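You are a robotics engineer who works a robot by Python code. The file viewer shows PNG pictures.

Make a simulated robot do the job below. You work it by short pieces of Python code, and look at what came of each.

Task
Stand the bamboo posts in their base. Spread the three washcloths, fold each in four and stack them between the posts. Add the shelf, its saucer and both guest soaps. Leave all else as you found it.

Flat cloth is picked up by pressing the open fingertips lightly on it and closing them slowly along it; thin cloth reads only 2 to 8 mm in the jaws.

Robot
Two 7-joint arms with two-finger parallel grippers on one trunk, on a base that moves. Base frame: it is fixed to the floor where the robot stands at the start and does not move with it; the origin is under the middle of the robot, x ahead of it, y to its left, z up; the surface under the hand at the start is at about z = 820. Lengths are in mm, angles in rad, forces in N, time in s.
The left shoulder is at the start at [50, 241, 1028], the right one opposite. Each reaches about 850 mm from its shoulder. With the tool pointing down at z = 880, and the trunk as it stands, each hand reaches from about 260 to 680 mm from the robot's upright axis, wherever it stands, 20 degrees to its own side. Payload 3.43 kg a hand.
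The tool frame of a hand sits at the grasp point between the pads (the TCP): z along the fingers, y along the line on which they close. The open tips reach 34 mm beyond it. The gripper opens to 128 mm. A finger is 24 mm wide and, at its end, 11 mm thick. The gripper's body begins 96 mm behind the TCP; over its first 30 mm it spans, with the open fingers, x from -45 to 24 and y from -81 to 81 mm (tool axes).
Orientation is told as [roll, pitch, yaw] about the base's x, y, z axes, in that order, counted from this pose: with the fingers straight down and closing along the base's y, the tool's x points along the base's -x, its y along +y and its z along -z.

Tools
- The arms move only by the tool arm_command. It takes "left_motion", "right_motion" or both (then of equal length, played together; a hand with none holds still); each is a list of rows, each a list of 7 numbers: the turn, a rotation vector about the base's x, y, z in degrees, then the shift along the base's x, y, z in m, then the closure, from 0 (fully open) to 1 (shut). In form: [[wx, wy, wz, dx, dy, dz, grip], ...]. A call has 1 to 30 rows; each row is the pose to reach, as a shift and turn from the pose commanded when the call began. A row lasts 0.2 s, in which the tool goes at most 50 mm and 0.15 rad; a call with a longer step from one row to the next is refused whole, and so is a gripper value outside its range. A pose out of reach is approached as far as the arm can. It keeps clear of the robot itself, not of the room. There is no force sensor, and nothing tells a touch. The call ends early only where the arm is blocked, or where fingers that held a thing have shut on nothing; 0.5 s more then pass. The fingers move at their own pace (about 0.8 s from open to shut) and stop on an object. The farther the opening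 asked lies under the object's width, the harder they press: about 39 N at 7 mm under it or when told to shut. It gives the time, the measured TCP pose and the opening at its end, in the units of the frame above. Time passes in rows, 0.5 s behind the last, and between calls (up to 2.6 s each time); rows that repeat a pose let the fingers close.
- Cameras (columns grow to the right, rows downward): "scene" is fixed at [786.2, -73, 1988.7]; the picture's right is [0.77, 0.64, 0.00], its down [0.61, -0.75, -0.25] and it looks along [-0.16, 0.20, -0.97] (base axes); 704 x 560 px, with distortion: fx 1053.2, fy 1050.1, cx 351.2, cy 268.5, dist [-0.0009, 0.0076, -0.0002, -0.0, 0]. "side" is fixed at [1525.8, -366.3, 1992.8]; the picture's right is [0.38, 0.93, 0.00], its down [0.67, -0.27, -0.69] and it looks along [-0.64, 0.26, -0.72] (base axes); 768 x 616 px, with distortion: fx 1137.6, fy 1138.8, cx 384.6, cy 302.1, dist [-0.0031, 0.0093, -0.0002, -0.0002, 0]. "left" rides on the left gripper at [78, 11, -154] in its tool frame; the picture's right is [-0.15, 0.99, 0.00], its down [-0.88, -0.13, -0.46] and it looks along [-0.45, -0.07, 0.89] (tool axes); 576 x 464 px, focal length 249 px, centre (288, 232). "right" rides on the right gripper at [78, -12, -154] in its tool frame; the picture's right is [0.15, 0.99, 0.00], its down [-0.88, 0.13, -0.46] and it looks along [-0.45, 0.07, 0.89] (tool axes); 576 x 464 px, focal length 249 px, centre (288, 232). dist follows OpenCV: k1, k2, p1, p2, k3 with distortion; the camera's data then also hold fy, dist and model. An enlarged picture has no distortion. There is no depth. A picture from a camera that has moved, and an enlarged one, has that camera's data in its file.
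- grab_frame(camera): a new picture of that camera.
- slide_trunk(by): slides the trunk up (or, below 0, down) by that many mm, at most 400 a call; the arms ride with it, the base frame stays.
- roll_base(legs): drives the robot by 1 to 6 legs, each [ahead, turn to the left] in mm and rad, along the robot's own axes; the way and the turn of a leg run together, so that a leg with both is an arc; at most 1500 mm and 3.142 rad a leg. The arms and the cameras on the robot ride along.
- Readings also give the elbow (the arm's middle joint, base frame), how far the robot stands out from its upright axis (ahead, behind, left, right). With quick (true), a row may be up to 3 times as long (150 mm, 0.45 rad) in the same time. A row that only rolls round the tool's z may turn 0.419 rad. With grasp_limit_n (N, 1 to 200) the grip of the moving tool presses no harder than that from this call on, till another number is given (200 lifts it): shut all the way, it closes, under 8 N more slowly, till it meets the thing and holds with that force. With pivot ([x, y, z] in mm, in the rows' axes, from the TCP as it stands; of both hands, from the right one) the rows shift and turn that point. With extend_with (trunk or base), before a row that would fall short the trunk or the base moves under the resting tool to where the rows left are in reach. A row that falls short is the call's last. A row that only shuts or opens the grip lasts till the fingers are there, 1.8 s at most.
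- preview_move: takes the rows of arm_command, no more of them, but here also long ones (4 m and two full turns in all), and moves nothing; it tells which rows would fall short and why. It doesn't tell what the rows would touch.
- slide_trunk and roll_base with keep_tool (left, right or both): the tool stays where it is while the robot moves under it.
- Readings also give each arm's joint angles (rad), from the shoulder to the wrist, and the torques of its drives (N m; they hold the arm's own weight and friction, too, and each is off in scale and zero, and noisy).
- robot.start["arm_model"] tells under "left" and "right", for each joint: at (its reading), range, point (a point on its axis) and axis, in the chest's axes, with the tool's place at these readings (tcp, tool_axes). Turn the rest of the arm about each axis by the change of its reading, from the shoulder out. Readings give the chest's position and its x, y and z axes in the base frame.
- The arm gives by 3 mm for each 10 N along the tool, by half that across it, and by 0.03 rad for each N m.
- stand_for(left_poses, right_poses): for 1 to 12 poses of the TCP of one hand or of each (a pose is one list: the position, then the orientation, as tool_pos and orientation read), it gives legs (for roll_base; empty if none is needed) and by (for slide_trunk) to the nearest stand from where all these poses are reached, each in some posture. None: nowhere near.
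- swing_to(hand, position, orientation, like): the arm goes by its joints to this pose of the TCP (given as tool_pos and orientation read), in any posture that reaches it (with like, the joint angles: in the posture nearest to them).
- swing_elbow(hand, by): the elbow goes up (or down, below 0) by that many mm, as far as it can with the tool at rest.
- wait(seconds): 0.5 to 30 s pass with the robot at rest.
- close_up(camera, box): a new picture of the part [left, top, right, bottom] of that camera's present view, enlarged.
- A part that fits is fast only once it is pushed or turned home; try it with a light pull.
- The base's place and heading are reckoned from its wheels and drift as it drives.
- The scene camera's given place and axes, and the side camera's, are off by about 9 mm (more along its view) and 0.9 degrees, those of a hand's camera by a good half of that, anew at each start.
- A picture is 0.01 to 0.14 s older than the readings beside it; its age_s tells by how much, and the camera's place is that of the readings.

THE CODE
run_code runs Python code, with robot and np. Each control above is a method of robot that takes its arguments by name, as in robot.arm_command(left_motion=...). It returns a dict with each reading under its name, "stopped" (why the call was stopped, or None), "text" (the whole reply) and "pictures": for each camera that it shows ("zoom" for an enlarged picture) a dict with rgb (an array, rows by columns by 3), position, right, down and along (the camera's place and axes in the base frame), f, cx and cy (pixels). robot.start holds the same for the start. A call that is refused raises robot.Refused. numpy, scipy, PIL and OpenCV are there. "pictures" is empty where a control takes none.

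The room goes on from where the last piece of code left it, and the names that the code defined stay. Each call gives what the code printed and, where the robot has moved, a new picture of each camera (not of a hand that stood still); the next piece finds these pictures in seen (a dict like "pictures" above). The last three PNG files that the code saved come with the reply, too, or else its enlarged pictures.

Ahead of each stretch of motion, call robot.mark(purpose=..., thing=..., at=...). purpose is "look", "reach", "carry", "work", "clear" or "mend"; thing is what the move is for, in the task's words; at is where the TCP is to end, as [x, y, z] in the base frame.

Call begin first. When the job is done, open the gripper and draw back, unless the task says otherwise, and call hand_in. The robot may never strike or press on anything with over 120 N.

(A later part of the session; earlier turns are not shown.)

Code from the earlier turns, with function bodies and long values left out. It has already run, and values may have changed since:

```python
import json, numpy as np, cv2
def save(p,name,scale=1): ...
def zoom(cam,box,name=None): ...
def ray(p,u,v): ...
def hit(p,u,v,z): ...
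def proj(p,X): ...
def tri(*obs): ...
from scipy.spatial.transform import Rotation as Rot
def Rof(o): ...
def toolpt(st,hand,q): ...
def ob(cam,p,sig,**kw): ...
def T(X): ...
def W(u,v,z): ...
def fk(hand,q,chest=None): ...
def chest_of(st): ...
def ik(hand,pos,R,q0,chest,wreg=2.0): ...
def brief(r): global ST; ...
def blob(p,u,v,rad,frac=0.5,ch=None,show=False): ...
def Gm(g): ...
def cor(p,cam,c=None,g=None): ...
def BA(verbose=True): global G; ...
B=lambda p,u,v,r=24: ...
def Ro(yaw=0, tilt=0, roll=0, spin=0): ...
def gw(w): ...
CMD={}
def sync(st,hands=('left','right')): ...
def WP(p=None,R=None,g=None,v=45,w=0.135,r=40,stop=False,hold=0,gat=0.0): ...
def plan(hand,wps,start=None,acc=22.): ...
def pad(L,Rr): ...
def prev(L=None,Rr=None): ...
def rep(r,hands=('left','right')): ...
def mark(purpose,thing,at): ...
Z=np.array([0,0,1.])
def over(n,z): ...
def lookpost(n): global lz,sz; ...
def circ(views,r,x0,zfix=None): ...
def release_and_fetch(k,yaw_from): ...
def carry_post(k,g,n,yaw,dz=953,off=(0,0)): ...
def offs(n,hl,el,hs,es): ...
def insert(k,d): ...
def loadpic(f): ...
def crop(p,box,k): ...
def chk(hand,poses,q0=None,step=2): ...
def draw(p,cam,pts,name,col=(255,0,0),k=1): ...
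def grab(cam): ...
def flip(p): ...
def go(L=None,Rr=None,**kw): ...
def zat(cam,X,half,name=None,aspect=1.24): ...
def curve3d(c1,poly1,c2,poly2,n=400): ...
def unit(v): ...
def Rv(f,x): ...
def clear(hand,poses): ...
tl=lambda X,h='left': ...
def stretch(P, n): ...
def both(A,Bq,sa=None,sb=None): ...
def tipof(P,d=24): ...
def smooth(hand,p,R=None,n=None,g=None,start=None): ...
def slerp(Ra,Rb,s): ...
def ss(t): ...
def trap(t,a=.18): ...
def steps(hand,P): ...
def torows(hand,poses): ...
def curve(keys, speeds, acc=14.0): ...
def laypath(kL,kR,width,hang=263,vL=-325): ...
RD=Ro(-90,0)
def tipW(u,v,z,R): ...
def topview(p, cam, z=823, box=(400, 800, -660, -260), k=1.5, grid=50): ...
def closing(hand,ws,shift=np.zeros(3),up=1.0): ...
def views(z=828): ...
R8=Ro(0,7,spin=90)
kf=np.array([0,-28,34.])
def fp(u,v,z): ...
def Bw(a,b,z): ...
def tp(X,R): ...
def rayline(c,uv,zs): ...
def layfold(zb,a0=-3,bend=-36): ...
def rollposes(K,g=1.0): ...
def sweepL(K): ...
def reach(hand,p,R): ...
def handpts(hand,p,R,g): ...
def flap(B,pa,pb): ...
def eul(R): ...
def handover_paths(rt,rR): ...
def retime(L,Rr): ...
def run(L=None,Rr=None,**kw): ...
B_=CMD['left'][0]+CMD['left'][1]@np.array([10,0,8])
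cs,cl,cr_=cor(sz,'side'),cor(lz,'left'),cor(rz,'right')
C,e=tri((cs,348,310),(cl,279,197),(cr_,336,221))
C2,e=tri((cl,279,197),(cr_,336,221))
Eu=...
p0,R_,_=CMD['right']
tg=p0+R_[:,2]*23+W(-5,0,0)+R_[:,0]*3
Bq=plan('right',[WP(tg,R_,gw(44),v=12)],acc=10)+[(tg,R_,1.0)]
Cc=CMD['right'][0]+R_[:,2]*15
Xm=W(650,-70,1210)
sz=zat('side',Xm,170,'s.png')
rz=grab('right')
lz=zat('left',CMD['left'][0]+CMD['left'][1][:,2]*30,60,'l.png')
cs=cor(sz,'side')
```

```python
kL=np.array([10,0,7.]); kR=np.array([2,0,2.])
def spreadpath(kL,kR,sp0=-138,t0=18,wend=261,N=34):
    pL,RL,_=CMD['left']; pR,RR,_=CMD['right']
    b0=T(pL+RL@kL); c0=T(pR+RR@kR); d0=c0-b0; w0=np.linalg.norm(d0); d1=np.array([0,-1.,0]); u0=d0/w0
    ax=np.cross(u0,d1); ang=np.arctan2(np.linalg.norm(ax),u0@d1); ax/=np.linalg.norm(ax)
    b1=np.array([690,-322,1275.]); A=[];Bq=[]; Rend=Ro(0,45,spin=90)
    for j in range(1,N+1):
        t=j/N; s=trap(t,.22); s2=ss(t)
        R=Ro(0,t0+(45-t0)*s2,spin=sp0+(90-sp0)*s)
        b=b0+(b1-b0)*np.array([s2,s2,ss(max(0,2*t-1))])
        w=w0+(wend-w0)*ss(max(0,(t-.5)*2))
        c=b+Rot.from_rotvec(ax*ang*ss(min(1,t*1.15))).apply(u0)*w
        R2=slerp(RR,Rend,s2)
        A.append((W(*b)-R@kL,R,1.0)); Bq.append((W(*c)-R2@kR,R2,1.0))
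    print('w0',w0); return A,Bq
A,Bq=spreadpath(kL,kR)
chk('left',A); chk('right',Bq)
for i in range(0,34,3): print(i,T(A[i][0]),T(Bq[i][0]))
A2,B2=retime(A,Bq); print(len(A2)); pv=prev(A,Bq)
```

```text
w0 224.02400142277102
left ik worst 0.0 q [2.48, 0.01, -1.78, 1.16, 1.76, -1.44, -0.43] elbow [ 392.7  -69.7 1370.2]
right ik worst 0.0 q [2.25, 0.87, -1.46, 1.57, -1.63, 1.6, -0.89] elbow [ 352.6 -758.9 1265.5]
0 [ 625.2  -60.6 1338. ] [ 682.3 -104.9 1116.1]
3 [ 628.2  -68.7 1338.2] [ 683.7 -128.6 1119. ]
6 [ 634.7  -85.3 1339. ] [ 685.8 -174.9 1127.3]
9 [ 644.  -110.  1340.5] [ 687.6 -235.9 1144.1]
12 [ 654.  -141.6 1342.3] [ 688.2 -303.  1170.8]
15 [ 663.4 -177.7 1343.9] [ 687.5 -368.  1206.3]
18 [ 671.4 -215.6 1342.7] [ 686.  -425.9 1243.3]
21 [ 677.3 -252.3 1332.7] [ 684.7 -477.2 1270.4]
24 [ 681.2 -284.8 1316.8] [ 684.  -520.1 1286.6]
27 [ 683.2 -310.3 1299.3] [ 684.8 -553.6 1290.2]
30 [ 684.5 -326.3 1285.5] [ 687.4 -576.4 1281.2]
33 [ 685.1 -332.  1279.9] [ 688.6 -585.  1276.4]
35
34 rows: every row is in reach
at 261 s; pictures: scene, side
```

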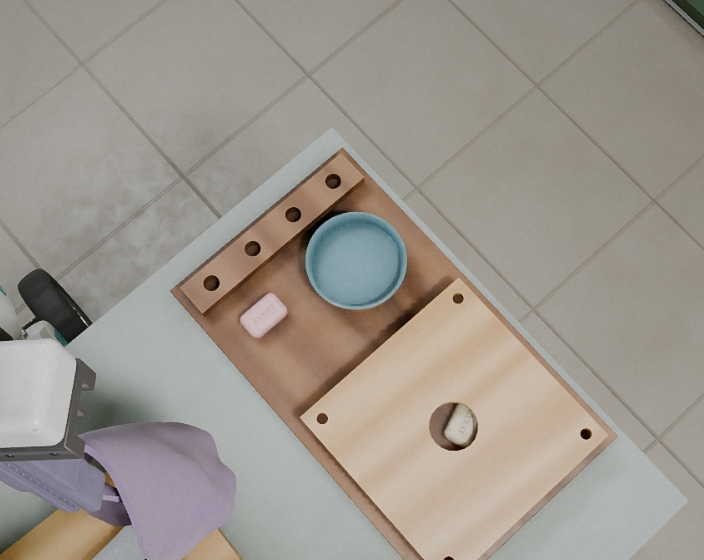

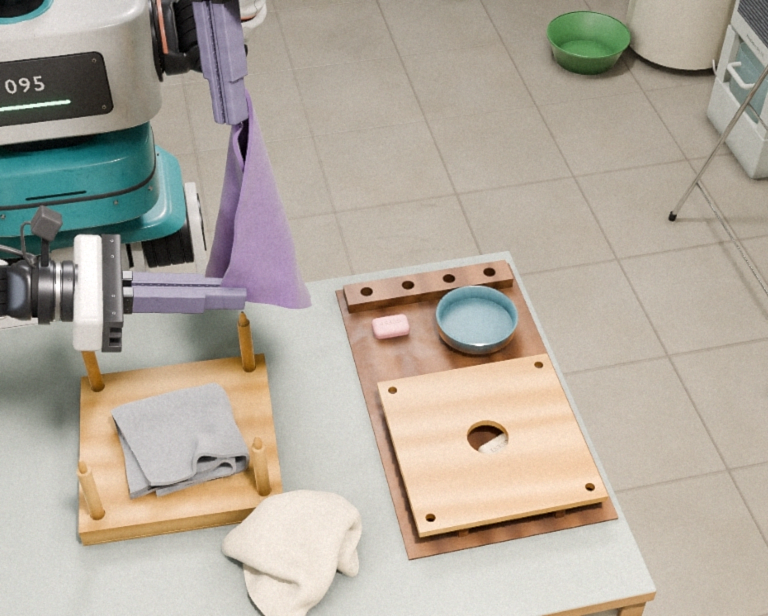

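```python
mark('work','purple washcloth',Bq[-1][0])
run(A,Bq)
sz=zat('side',W(690,-455,1150),220,'s.png')
```

```text
t 269.7 left uvz [ 685.5 -331.9 1280. ] err [0.4 0.1 0.1] [-0.2  0.1 -0. ] w 2.8 q [2.47, 0.01, -1.76, 1.16, 1.74, -1.45, -0.44] elb [ 395.  -69. 1367.] tq [10.08, 4.35, 3.61, -3.66, -0.92, 0.28, -0.01]
t 269.7 right uvz [ 688.6 -584.6 1276.1] err [-0.   0.4 -0.3] [-0.  -0.2  0.2] w 3.0 q [2.28, 0.87, -1.5, 1.57, -1.61, 1.57, -0.89] elb [ 348.3 -759.2 1268. ] tq [11.26, -3.29, 5.83, -2.54, -0.52, -0.51, -0.14]
at 271 s; pictures: scene, right, left, side, s.png
```

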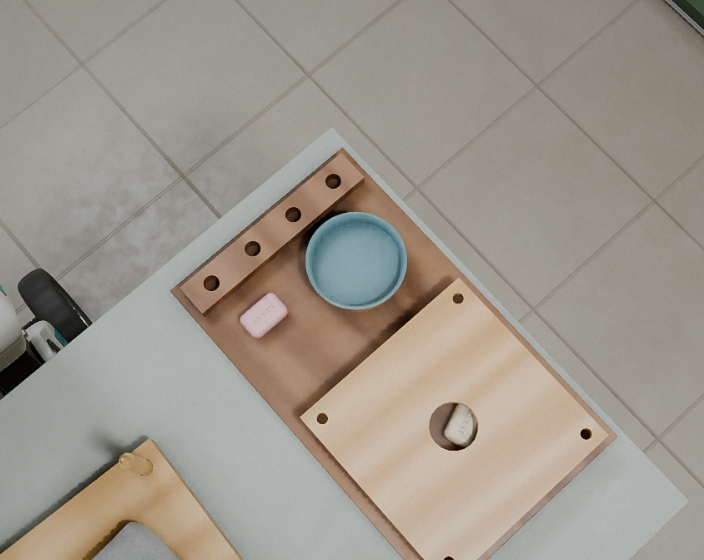

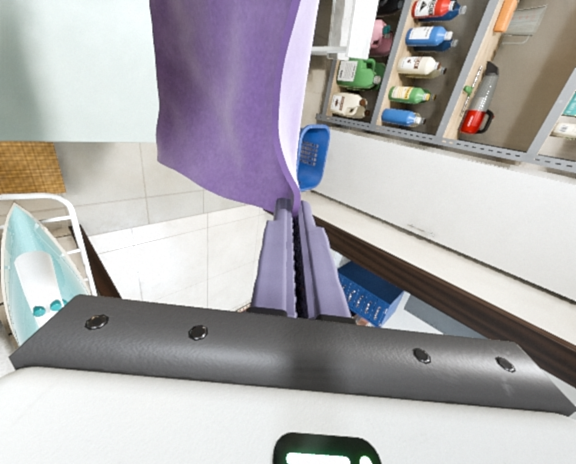

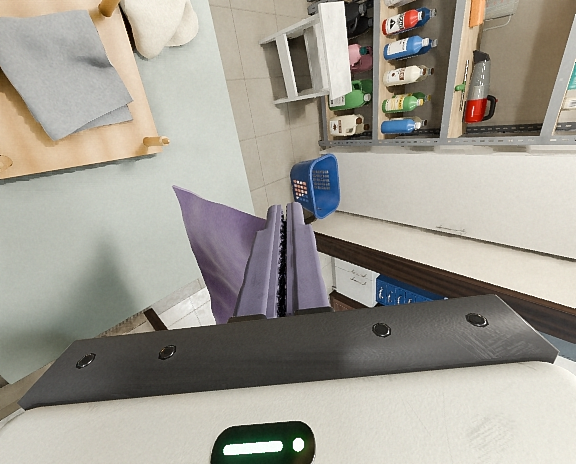

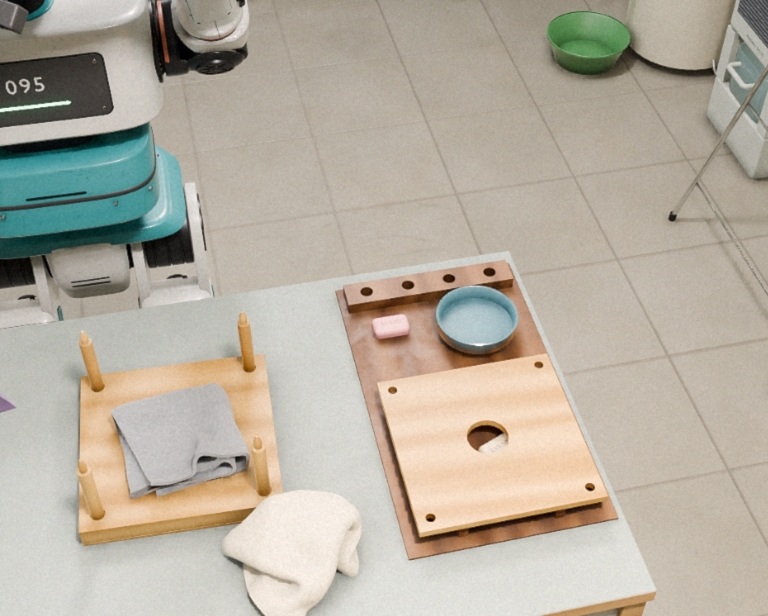

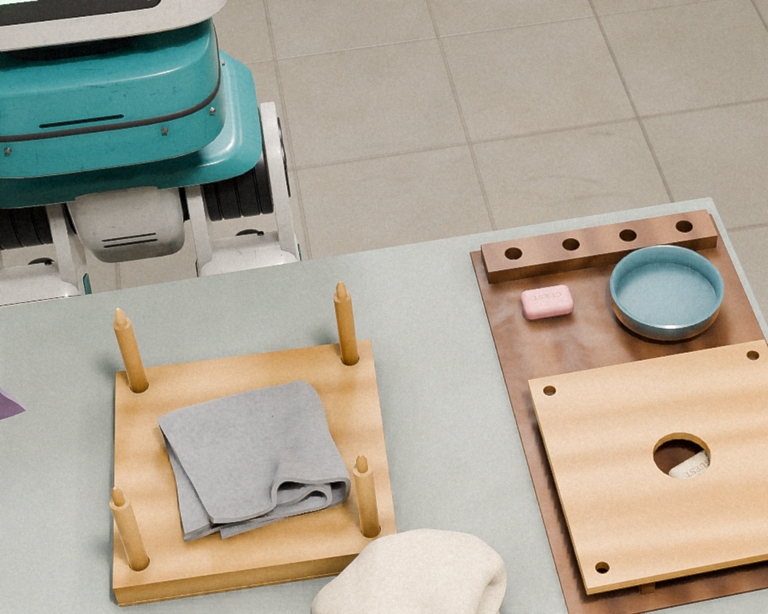

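```python
S=grab('side');Lf=grab('left');Rt=grab('right')
X,e=tri((cor(S,'side'),15,406),(cor(Lf,'left'),173,185)); print(T(X),e, np.linalg.norm(X-(CMD['left'][0]+CMD['left'][1]@kL)))
print(T(hit(cor(Rt,'right'),158,160,X[2])))
A,Bq=laypath(kL,kR,264); print(len(A)); 
for i in range(0,len(A),3): print(T(A[i][0]),T(Bq[i][0]))
clear('left',A); pv=prev(A,Bq)
```

```text
[ 708.1 -330.4 1018.6] [1.2, 1.2] 257.1710400832098
[ 699.2 -600.3 1018.6]
23
[ 692.6 -332.3 1272.5] [ 696.1 -585.6 1269. ]
[ 740.7 -334.5 1199.7] [ 744.1 -590.  1196. ]
[ 747.9 -335.  1114.7] [ 751.  -591.  1110.8]
[ 702.5 -335.  1071.2] [ 705.3 -591.  1067. ]
[ 639.6 -335.  1026.9] [ 641.9 -591.  1022.4]
[ 577.9 -335.   968.8] [ 579.7 -591.   964.2]
[ 523.3 -335.   909. ] [ 524.7 -591.   904.2]
[ 472.6 -335.   867.4] [ 473.5 -591.   862.4]
left post clearance 48 lowest body z 944
23 rows: every row is in reach
at 271 s; pictures: scene, side
```

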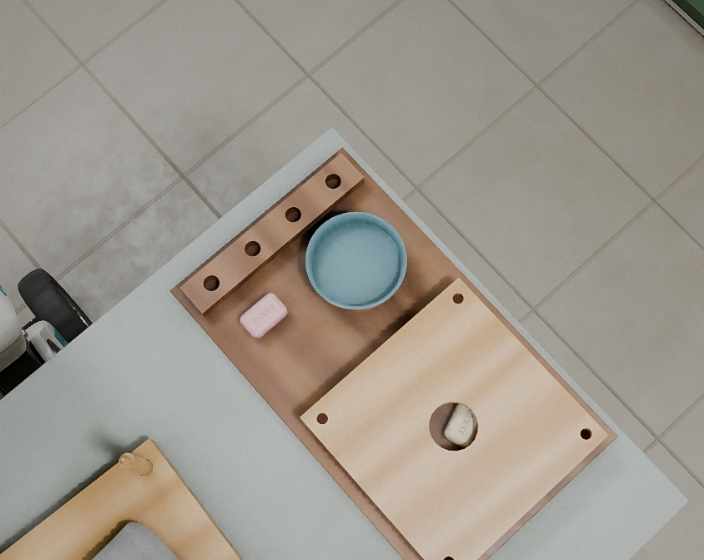

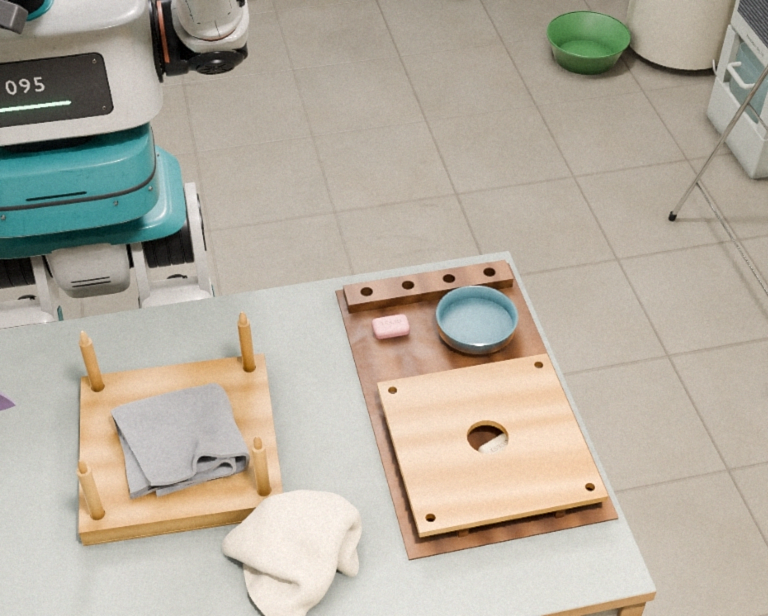

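```python
mark('carry','purple washcloth',Bq[-1][0])
run(A,Bq)
print(eul(R8) if callable(eul) else '')
```

```text
t 276.0 left uvz [ 465.3 -334.3  862.1] err [0.5 0.7 0.2] [-0.1  0.1  0. ] w 2.9 q [2.0, -0.03, -2.0, 2.0, 1.64, -1.07, 0.4] elb [ 482.4  -83.3 1250. ] tq [8.47, 1.96, 4.25, -0.21, 0.39, -0.08, -0.06]
t 276.0 right uvz [ 468.4 -590.4  860.8] err [2.7 0.6 3.8] [-0.3 -1.4 -0.2] w 3.6 q [1.66, 1.41, -1.83, 2.46, -1.87, 1.36, -0.5] elb [ 254.4 -836.2 1129. ] tq [2.41, 0.54, 1.6, 1.59, 1.46, 0.74, -0.09]
[0.12217304763960346, 0.0, -1.730668486277577]
at 276 s; pictures: scene, right, left, side
```

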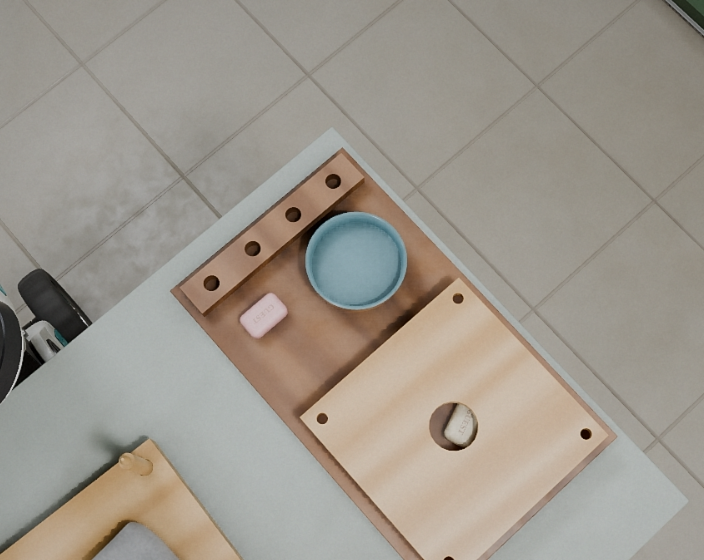

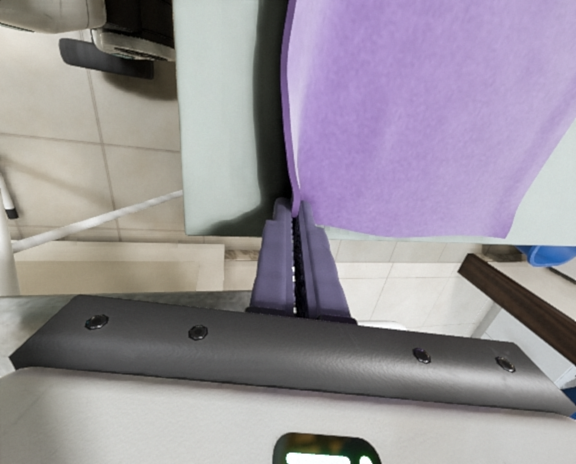

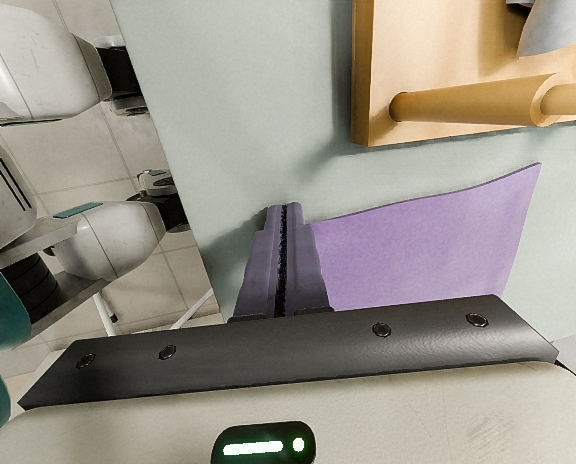

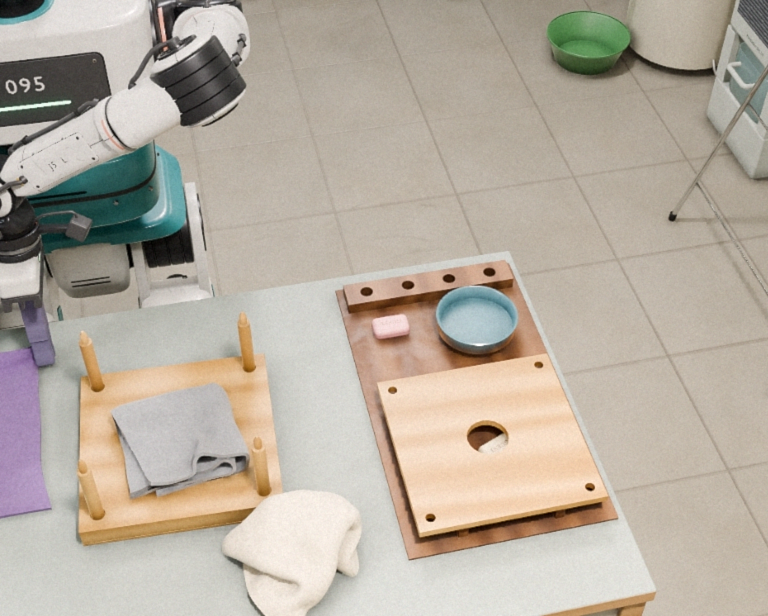

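```python
out={}
for h,v in (('left',-338),('right',-590)):
    p0,R_,_=CMD[h]
    out[h]=[(p0+Z*(4 if h=='right' else 0),R_,gw(56))]+plan(h,[WP(tipW(468,v,847,RD),RD,gw(56),v=12)],start=(p0+Z*(4 if h=='right' else 0),R_,gw(56)))
A,Bq=both(out['left'],out['right'])
mark('clear','purple washcloth',Bq[-1][0])
go(A,Bq)
l0,r0=views(824)
```

```text
4 rows: every row is in reach
t 277.4 left uvz [ 468. -338.  881.] err [-0. -0.  0.] [-0.1  0.2  0. ] w 55.4 q [1.95, 0.04, -1.94, 1.87, 1.86, -1.14, 0.14] elb [ 489.1  -61.9 1236. ] tq [10.91, 1.18, 5.05, -1.0, -0.15, -0.04, 0.06]
t 277.4 right uvz [ 468.  -589.8  881.5] err [-0.   0.2  0.5] [ 0. -0. -0.] w 56.3 q [1.8, 1.3, -1.86, 2.31, -1.57, 1.48, -0.59] elb [ 285.3 -827.1 1145. ] tq [7.27, -0.81, 5.16, -0.01, -0.14, -0.05, -0.04]
at 277 s; pictures: scene, right, left, side, z1.png
```

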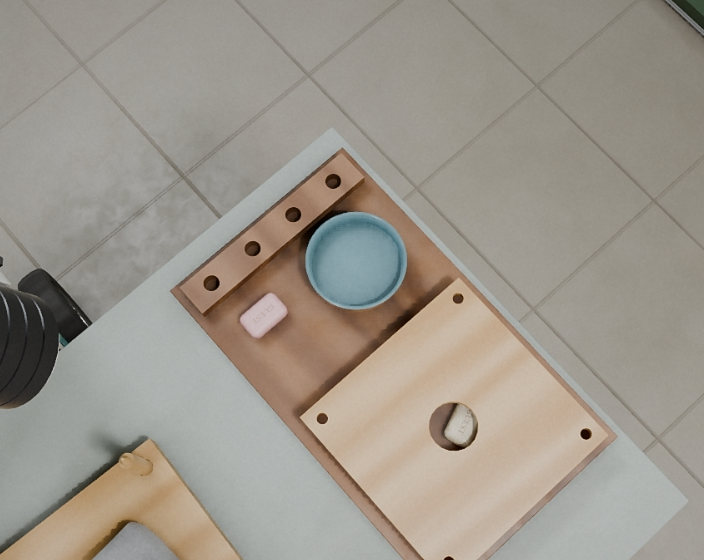

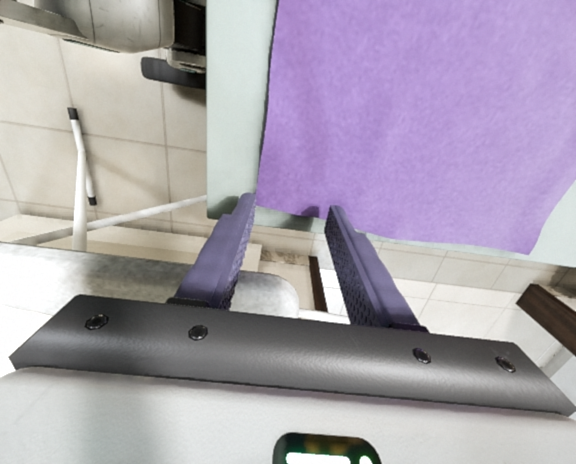

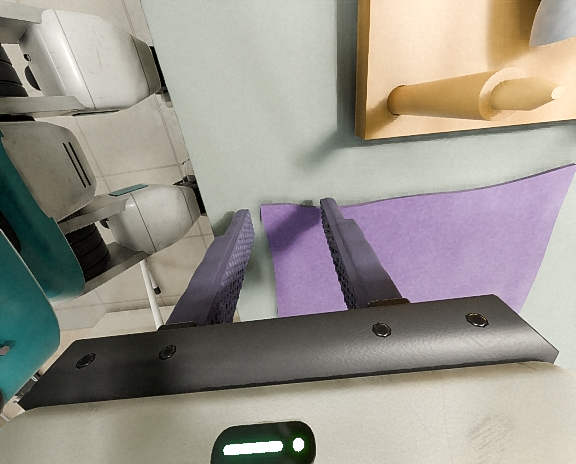

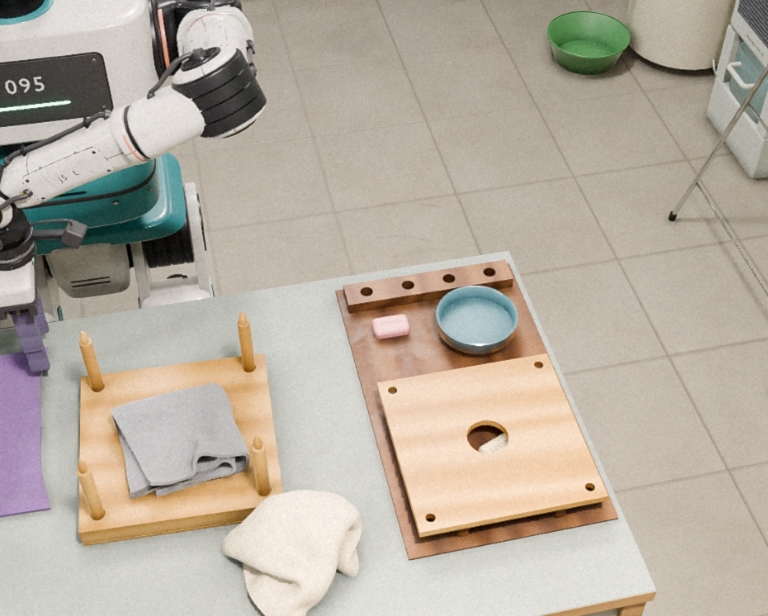

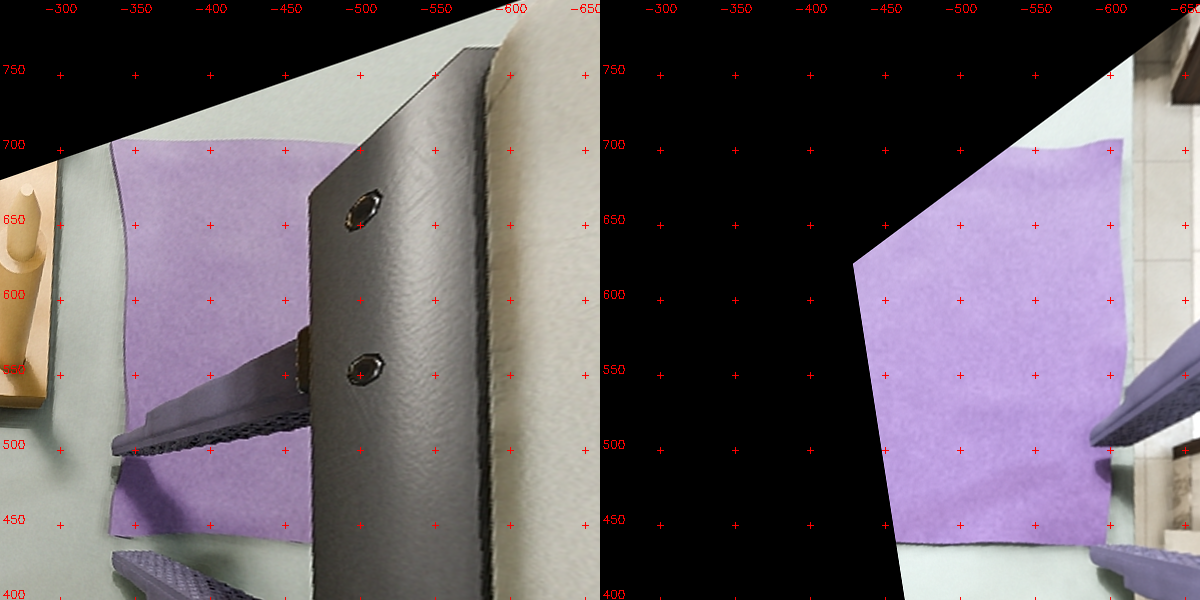

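```python
tgL=tipW(466,-348,821,RD); tgR=tipW(461.5,-584,821.3,RD)
A=plan('left',[WP(tgL+Z*8,RD,gw(36),v=12,r=5),WP(tgL,RD,gw(36),v=5)]); Bq=plan('right',[WP(tgR+Z*8,RD,gw(36),v=12,r=5),WP(tgR,RD,gw(36),v=5)])
A,Bq=both(A,Bq)
mark('reach','purple washcloth',tgR)
go(A,Bq)
ws=[30,24,18,12,6,0]
run(closing('left',ws)+[(tgL+Z,RD,1.0)],closing('right',ws)+[(tgR+Z,RD,1.0)],grasp_limit_n=25)
l0,r0=views(824)
```

```text
4 rows: every row is in reach
t 278.6 left uvz [ 466.8 -348.2  857.6] err [ 0.8 -0.2  2.6] [-0.1 -0.2  0.2] w 35.4 q [1.9, -0.01, -1.97, 1.84, 1.81, -1.11, 0.18] elb [ 493.6  -77.4 1222. ] tq [8.48, 0.82, 3.21, 0.18, 0.29, 0.04, 0.03]
t 278.6 right uvz [ 461.7 -583.7  857.3] err [0.2 0.3 2. ] [-0.2 -0.1 -0. ] w 35.6 q [1.74, 1.28, -1.89, 2.33, -1.65, 1.42, -0.55] elb [ 291.2 -826.2 1139. ] tq [6.45, -0.19, 3.88, 0.73, 0.24, -0.1, -0.03]
t 281.7 left uvz [ 467.4 -348.5  858.3] err [ 1.4 -0.5  2.3] [ 0.1 -0.   0.4] w 5.3 q [1.9, -0.01, -1.96, 1.83, 1.82, -1.12, 0.17] elb [ 493.8  -78.4 1221. ] tq [8.74, 0.21, 4.45, 0.0, 0.36, 0.21, 0.02]
t 281.7 right uvz [ 461.3 -583.7  857.8] err [-0.2  0.3  1.5] [-0.2 -0.4 -0. ] w 4.3 q [1.74, 1.29, -1.89, 2.33, -1.65, 1.42, -0.55] elb [ 288.3 -826.7 1139. ] tq [6.87, -0.7, 4.46, 0.39, 0.12, 0.05, -0.01]
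at 282 s; pictures: scene, right, left, side, z1.png
```

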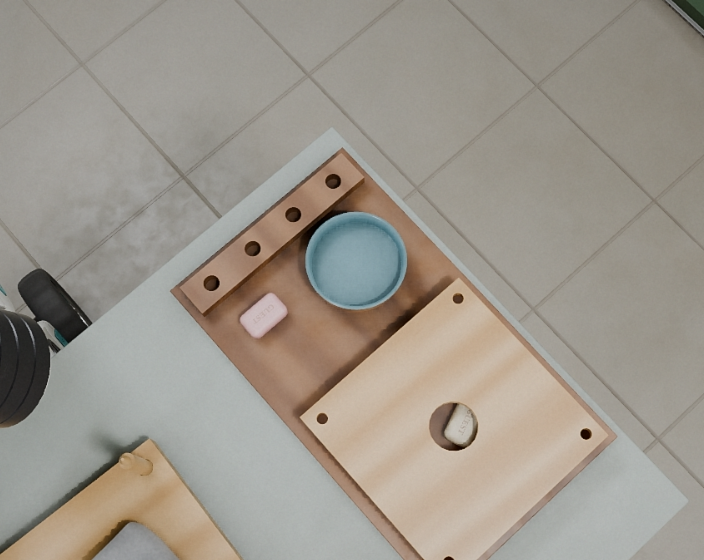

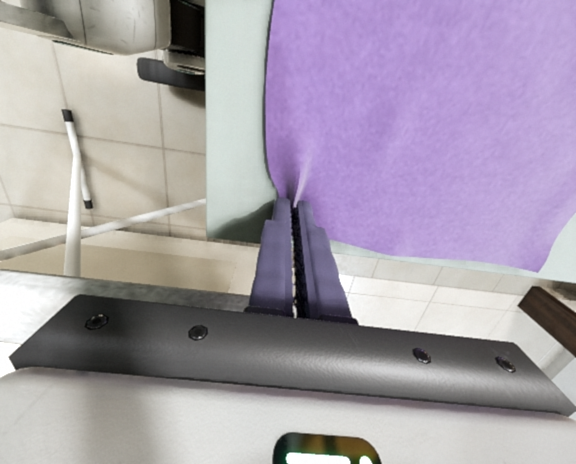

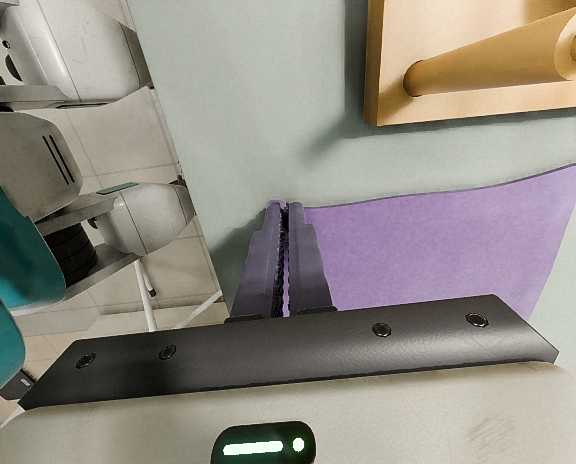

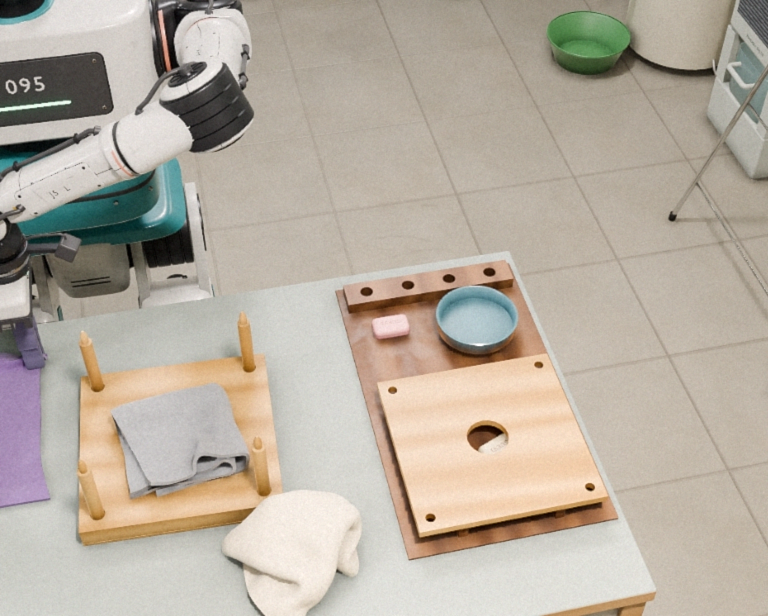

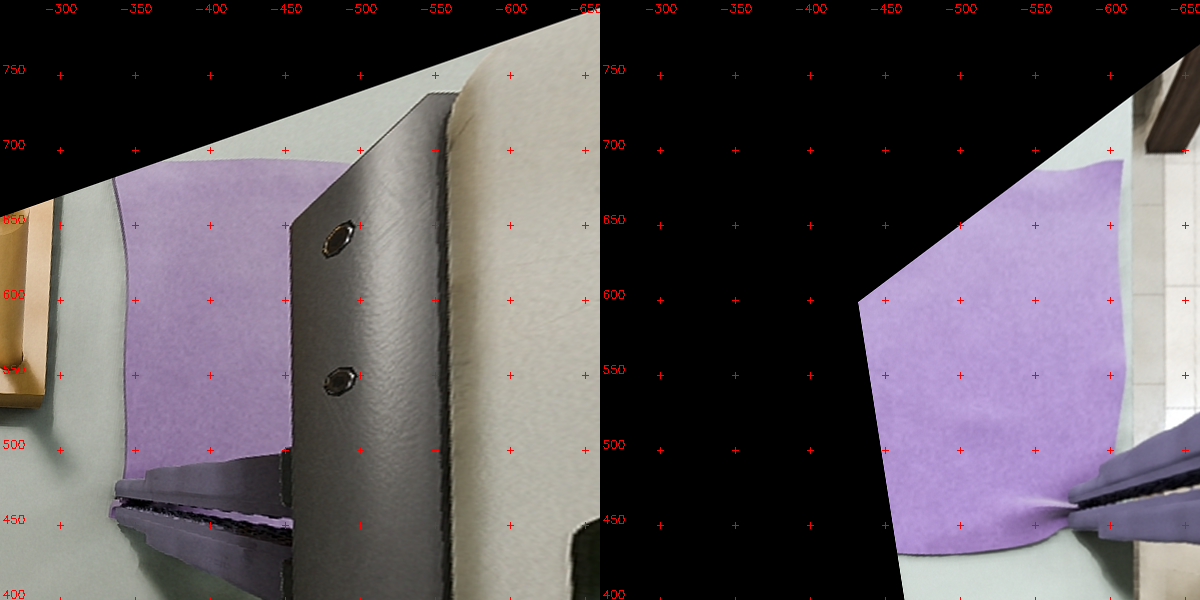

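```python
def foldarc(u0L,u0R,vL0,vR0,vL1,vR1,uEL,uER,zend=843):
    K=curve([[0,0,823,0,0],[6,0,852,0,.03],[41,0,897,-2,.22],[96,0,912,-5,.52],[151,0,890,-8,.81],[187,0,zend,-10,1]],[12,22,26,26,22,12])
    A=[];Bq=[]
    for du,_,z,t,s in K:
        R=Ro(0,t,spin=90); s=du/187
        A.append((tipW(u0L+(uEL-u0L)*s,vL0+(vL1-vL0)*min(1,2*s),z,R),R,1.0)); Bq.append((tipW(u0R+(uER-u0R)*s,vR0+(vR1-vR0)*min(1,2*s),z,R),R,1.0))
    return A,Bq
A,Bq=foldarc(466,461.5,-348,-584,-347,-588,651,651)
clear('left',A); chk('left',A)
mark('work','purple washcloth',Bq[-1][0])
go(A,Bq)
l0,r0=views(828)
lz=zat('left',tipof(CMD['left']) if False else CMD['left'][0]+CMD['left'][1][:,2]*34,70,'l.png'); rz=zat('right',CMD['right'][0]+CMD['right'][1][:,2]*34+W(0,40,0),90,'r.png')
```

```text
left post clearance 40 lowest body z 959
left ik worst 0.0 q [1.67, -0.17, -1.89, 0.76, 2.02, -1.52, -0.68] elbow [ 498.9 -125.4 1150.3]
14 rows: every row is in reach
t 285.0 left uvz [ 657.  -346.8  876.7] err [0.1 0.2 0.2] [ 0.1 -0.4  0. ] w 4.6 q [1.67, -0.16, -1.89, 0.78, 2.01, -1.52, -0.67] elb [ 499.1 -124.1 1151. ] tq [14.39, 0.92, 3.98, -1.17, 0.0, -0.19, 0.05]
t 285.0 right uvz [ 656.5 -587.8  877. ] err [-0.4  0.2  0.5] [-0.1 -0.1 -0. ] w 4.3 q [1.67, 0.71, -1.8, 1.3, -1.37, 1.58, -1.03] elb [ 433.  -725.3 1147. ] tq [15.56, 0.5, 5.71, -0.5, 0.02, 0.14, 0.05]
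at 285 s; pictures: scene, right, left, side, z1.png, l.png, r.png
```

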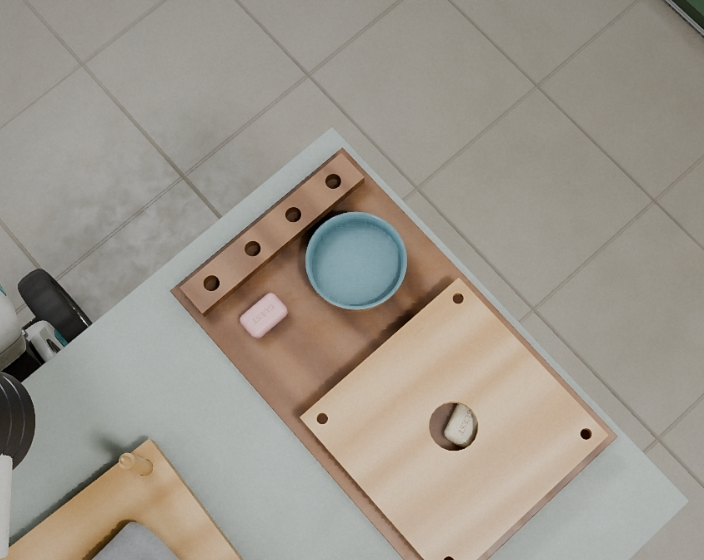

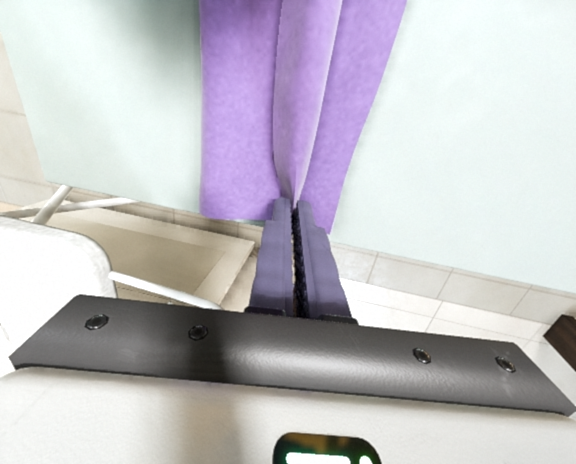

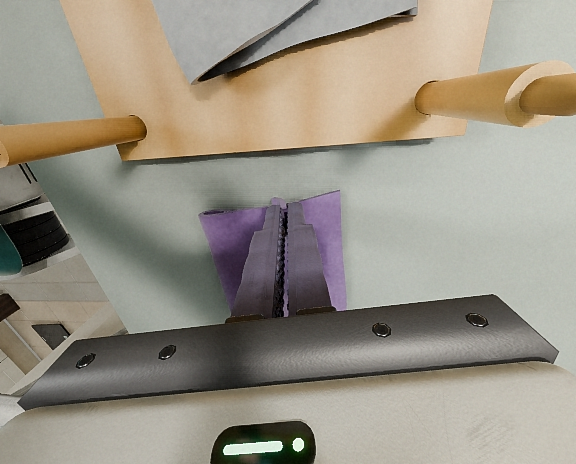

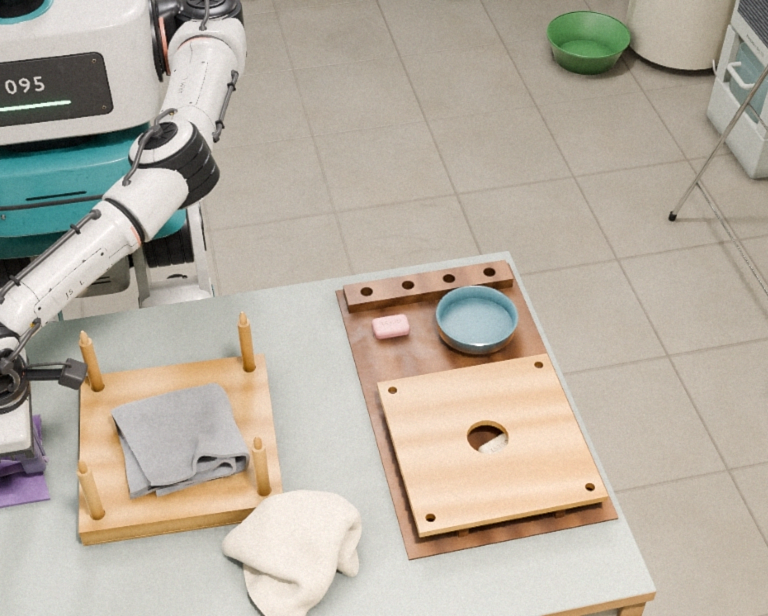

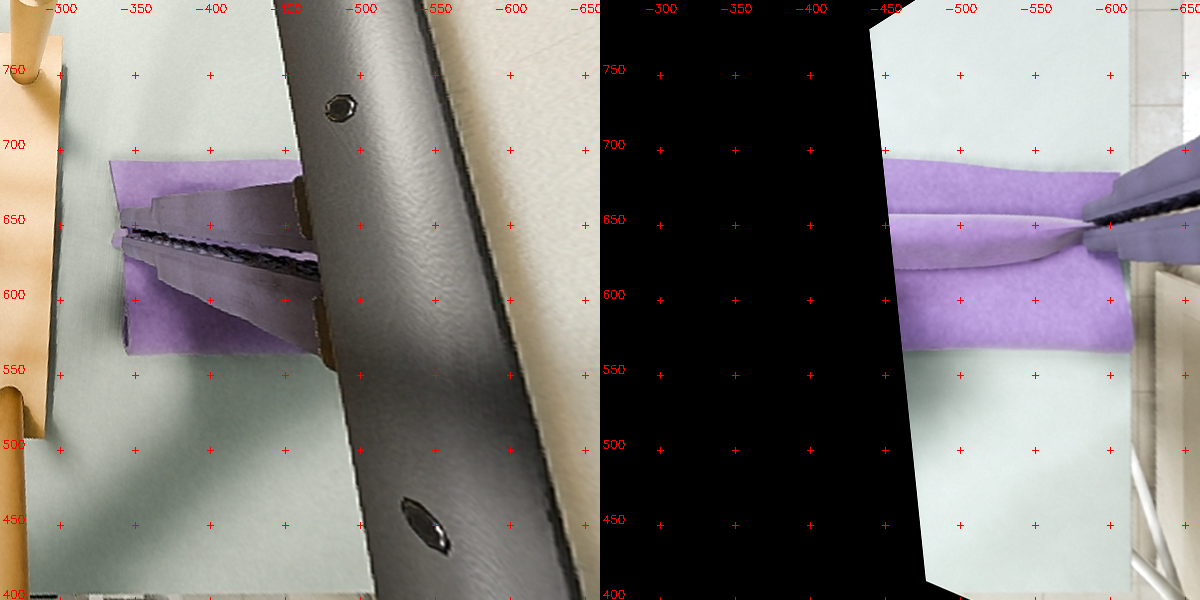

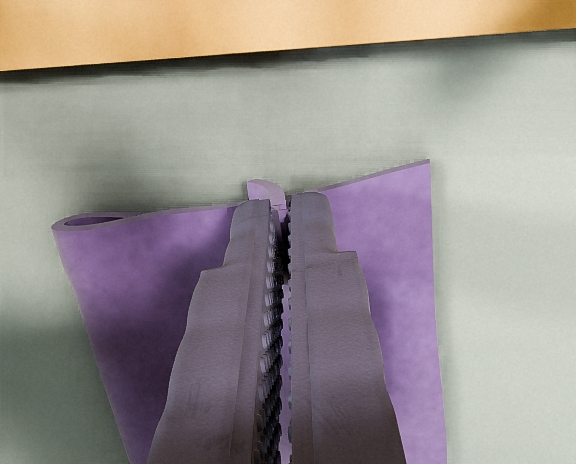

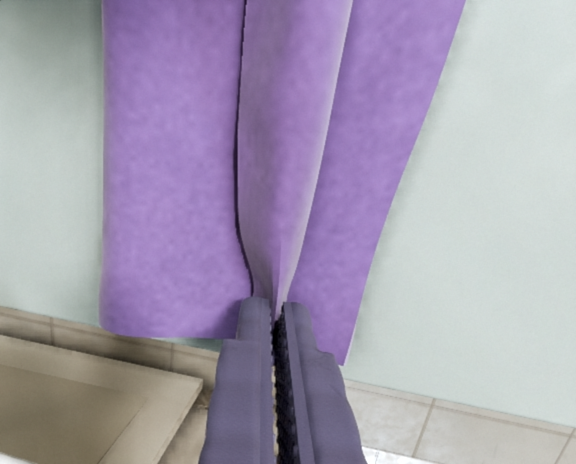

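```python
print(kf, np.round(T(R8[:,0]),2),np.round(T(R8[:,1]),2),np.round(T(R8[:,2]),2))
```

```text
[  0. -28.  34.] [-0.  1. -0.] [1.  0.  0.1] [ 0.1 -0.  -1. ]
at 285 s; pictures: none, as the robot has not moved
```

```python
out={}
for h,v in (('left',-347),('right',-588)):
    p0,R_,_=CMD[h]
    out[h]=[(p0,R_,gw(40))]+plan(h,[WP(tipW(652,v,850,R8),R8,gw(90),v=12)],start=(p0,R_,gw(40)))
A,Bq=both(out['left'],out['right'])
mark('clear','purple washcloth',Bq[-1][0])
go(A,Bq)
l0,r0=views(828)
lz=zat('left',W(650,-347,830),70,'l.png'); rz=zat('right',W(650,-548,830),90,'r.png')
```

```text
5 rows: every row is in reach
t 287.0 left uvz [ 647.4 -346.7  883.7] err [-0.4  0.3 -0. ] [-0.2 -0.1  0.2] w 89.8 q [1.84, -0.03, -1.99, 1.28, 1.84, -1.22, -0.32] elb [ 498.5  -82.7 1201. ] tq [13.03, 1.2, 5.22, -2.1, -0.1, -0.15, -0.04]
t 287.0 right uvz [ 648.1 -587.6  884.2] err [0.3 0.4 0.5] [-0.1  0.1 -0. ] w 90.4 q [1.71, 0.93, -1.79, 1.7, -1.58, 1.37, -0.82] elb [ 384.9 -772.6 1152. ] tq [13.3, -0.17, 6.71, -0.12, -0.14, -0.15, -0.01]
at 287 s; pictures: scene, right, left, side, z1.png, l.png, r.png
```

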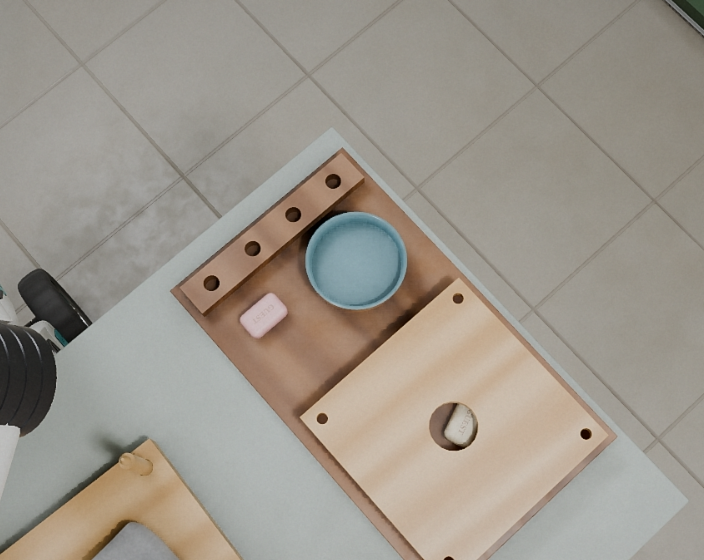

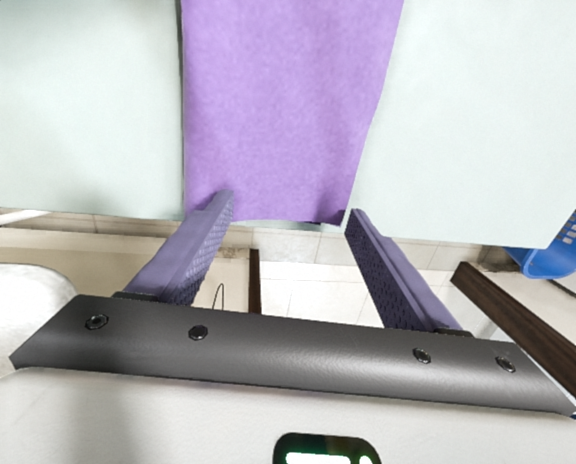

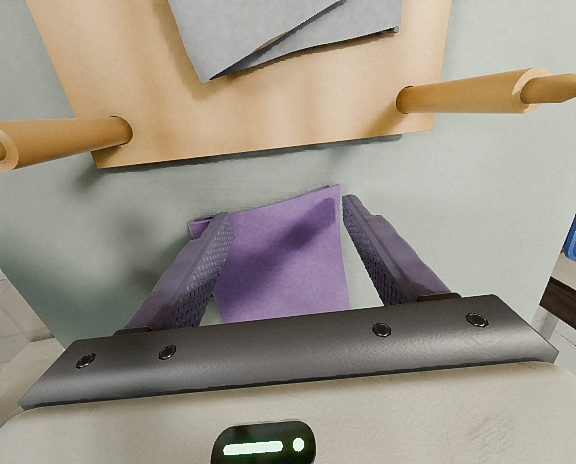

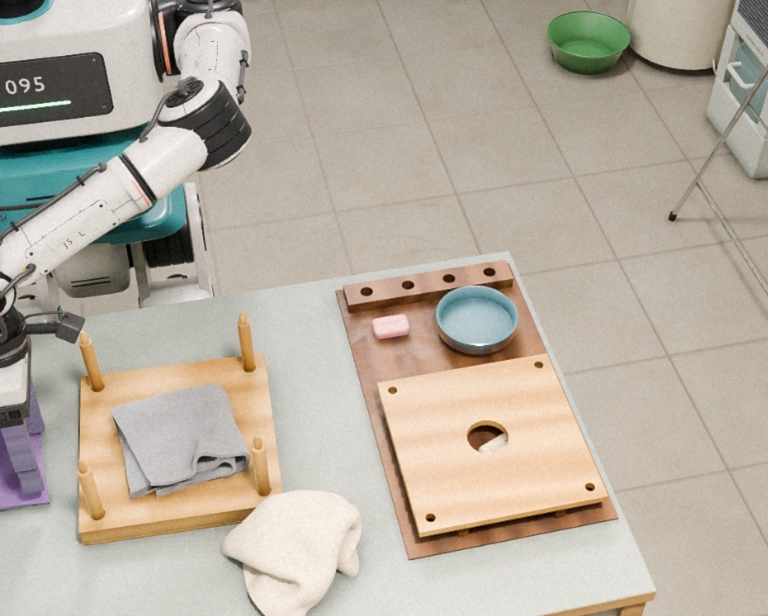

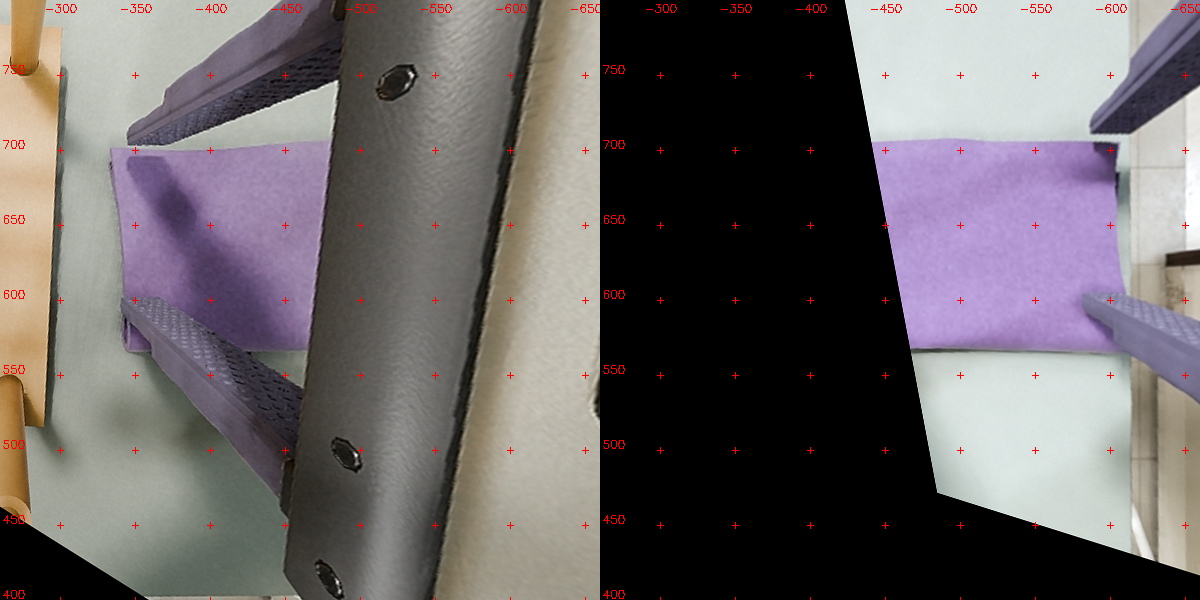

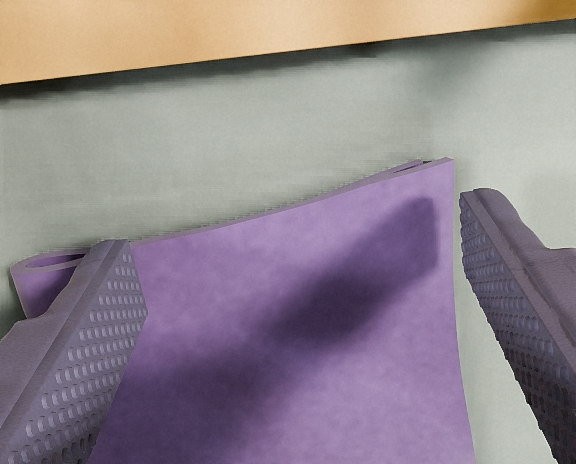

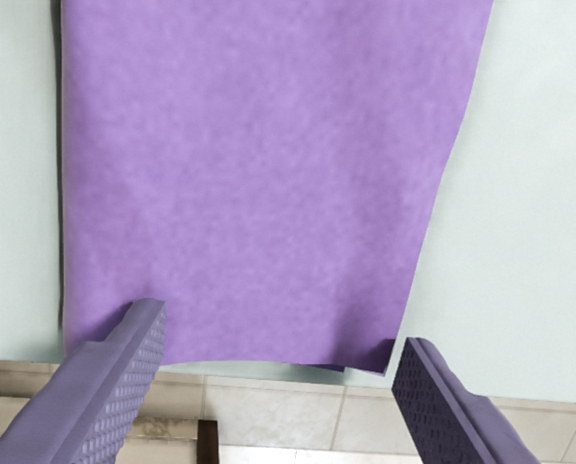

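```python
for t in (8,12,15,18):
    R=Ro(0,t); print(t,reach('left',tipW(650,-465,827,R),R),reach('left',tipW(650,-465,1000,R),R))
RP=Ro(0,14); RS=Ro(72,58,spin=180)
tgL=tipW(650,-465,827.3,RP)
Bq=plan('right',[WP(CMD['right'][0]+W(-4,-12,70),Ro(90,12,spin=180),r=50,v=40),WP(W(620,-660,1120),RS,gw(44))])
A=plan('left',[WP(tipW(650,-362,885,R8),Ro(-78,8),gw(72),r=25,v=20),WP(tgL+Z*40,RP,r=25,v=25),WP(tgL+Z*8,RP,v=14,r=4),WP(tgL,RP,v=5)])
print(len(A),len(Bq)); chk('left',A); chk('right',Bq); clear('left',A)
def hpts(P):
    p,R,_=P; pts=[]
    for k in ([0,45,34],[0,-45,34],[0,45,-30],[0,-45,-30],[24,81,-96],[24,-81,-96],[-45,81,-96],[-45,-81,-96],[24,0,-96],[-45,0,-96],[100,0,-154],[0,0,-200],[0,0,-260],[40,0,-200],[-40,0,-200],[0,40,-200],[0,-40,-200]): pts.append(p+R@np.array(k,float))
    return np.array(pts)
def hdist(A,Bq):
    A,Bq=pad(A,Bq); return [int(np.linalg.norm(hpts(a)[:,None]-hpts(b)[None],axis=2).min()) for a,b in zip(A,Bq)]
print(hdist(A,Bq)); pv=prev(A,Bq)
```

```text
8 586.6434004705401 602.1484221497852
12 573.9022736012716 588.7815966088452
15 564.7474897553034 578.8764271214033
18 555.9840835602 569.1110620296961
18 10
left ik worst 0.1 q [1.62, -0.38, -1.82, 0.89, 1.54, -1.33, 1.31] elbow [ 476.5 -188.7 1137.6]
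right ik worst 0.0 q [1.78, 1.33, -1.45, 1.36, -0.65, 1.49, -1.13] elbow [ 273.9 -830.9 1149. ]
left post clearance 57 lowest body z 948
[117, 138, 170, 178, 157, 141, 133, 135, 143, 145, 142, 135, 123, 118, 116, 119, 121, 123]
18 rows: left hand would fall short: row 14, 15, 16, 17, 18 (row 14: the arm would meet the robot's body; short by 5.0 mm and 0.087 rad; no clear posture reaches the last pose from here; it does with the base 100.0 mm ahead and 0.0 to the left; it does with the tool turned by [-0.244, 0.035, -0.07] rad about the base axes; with extend_with the robot looks for a place from which the rows are in reach)
at 287 s; pictures: scene, side
```

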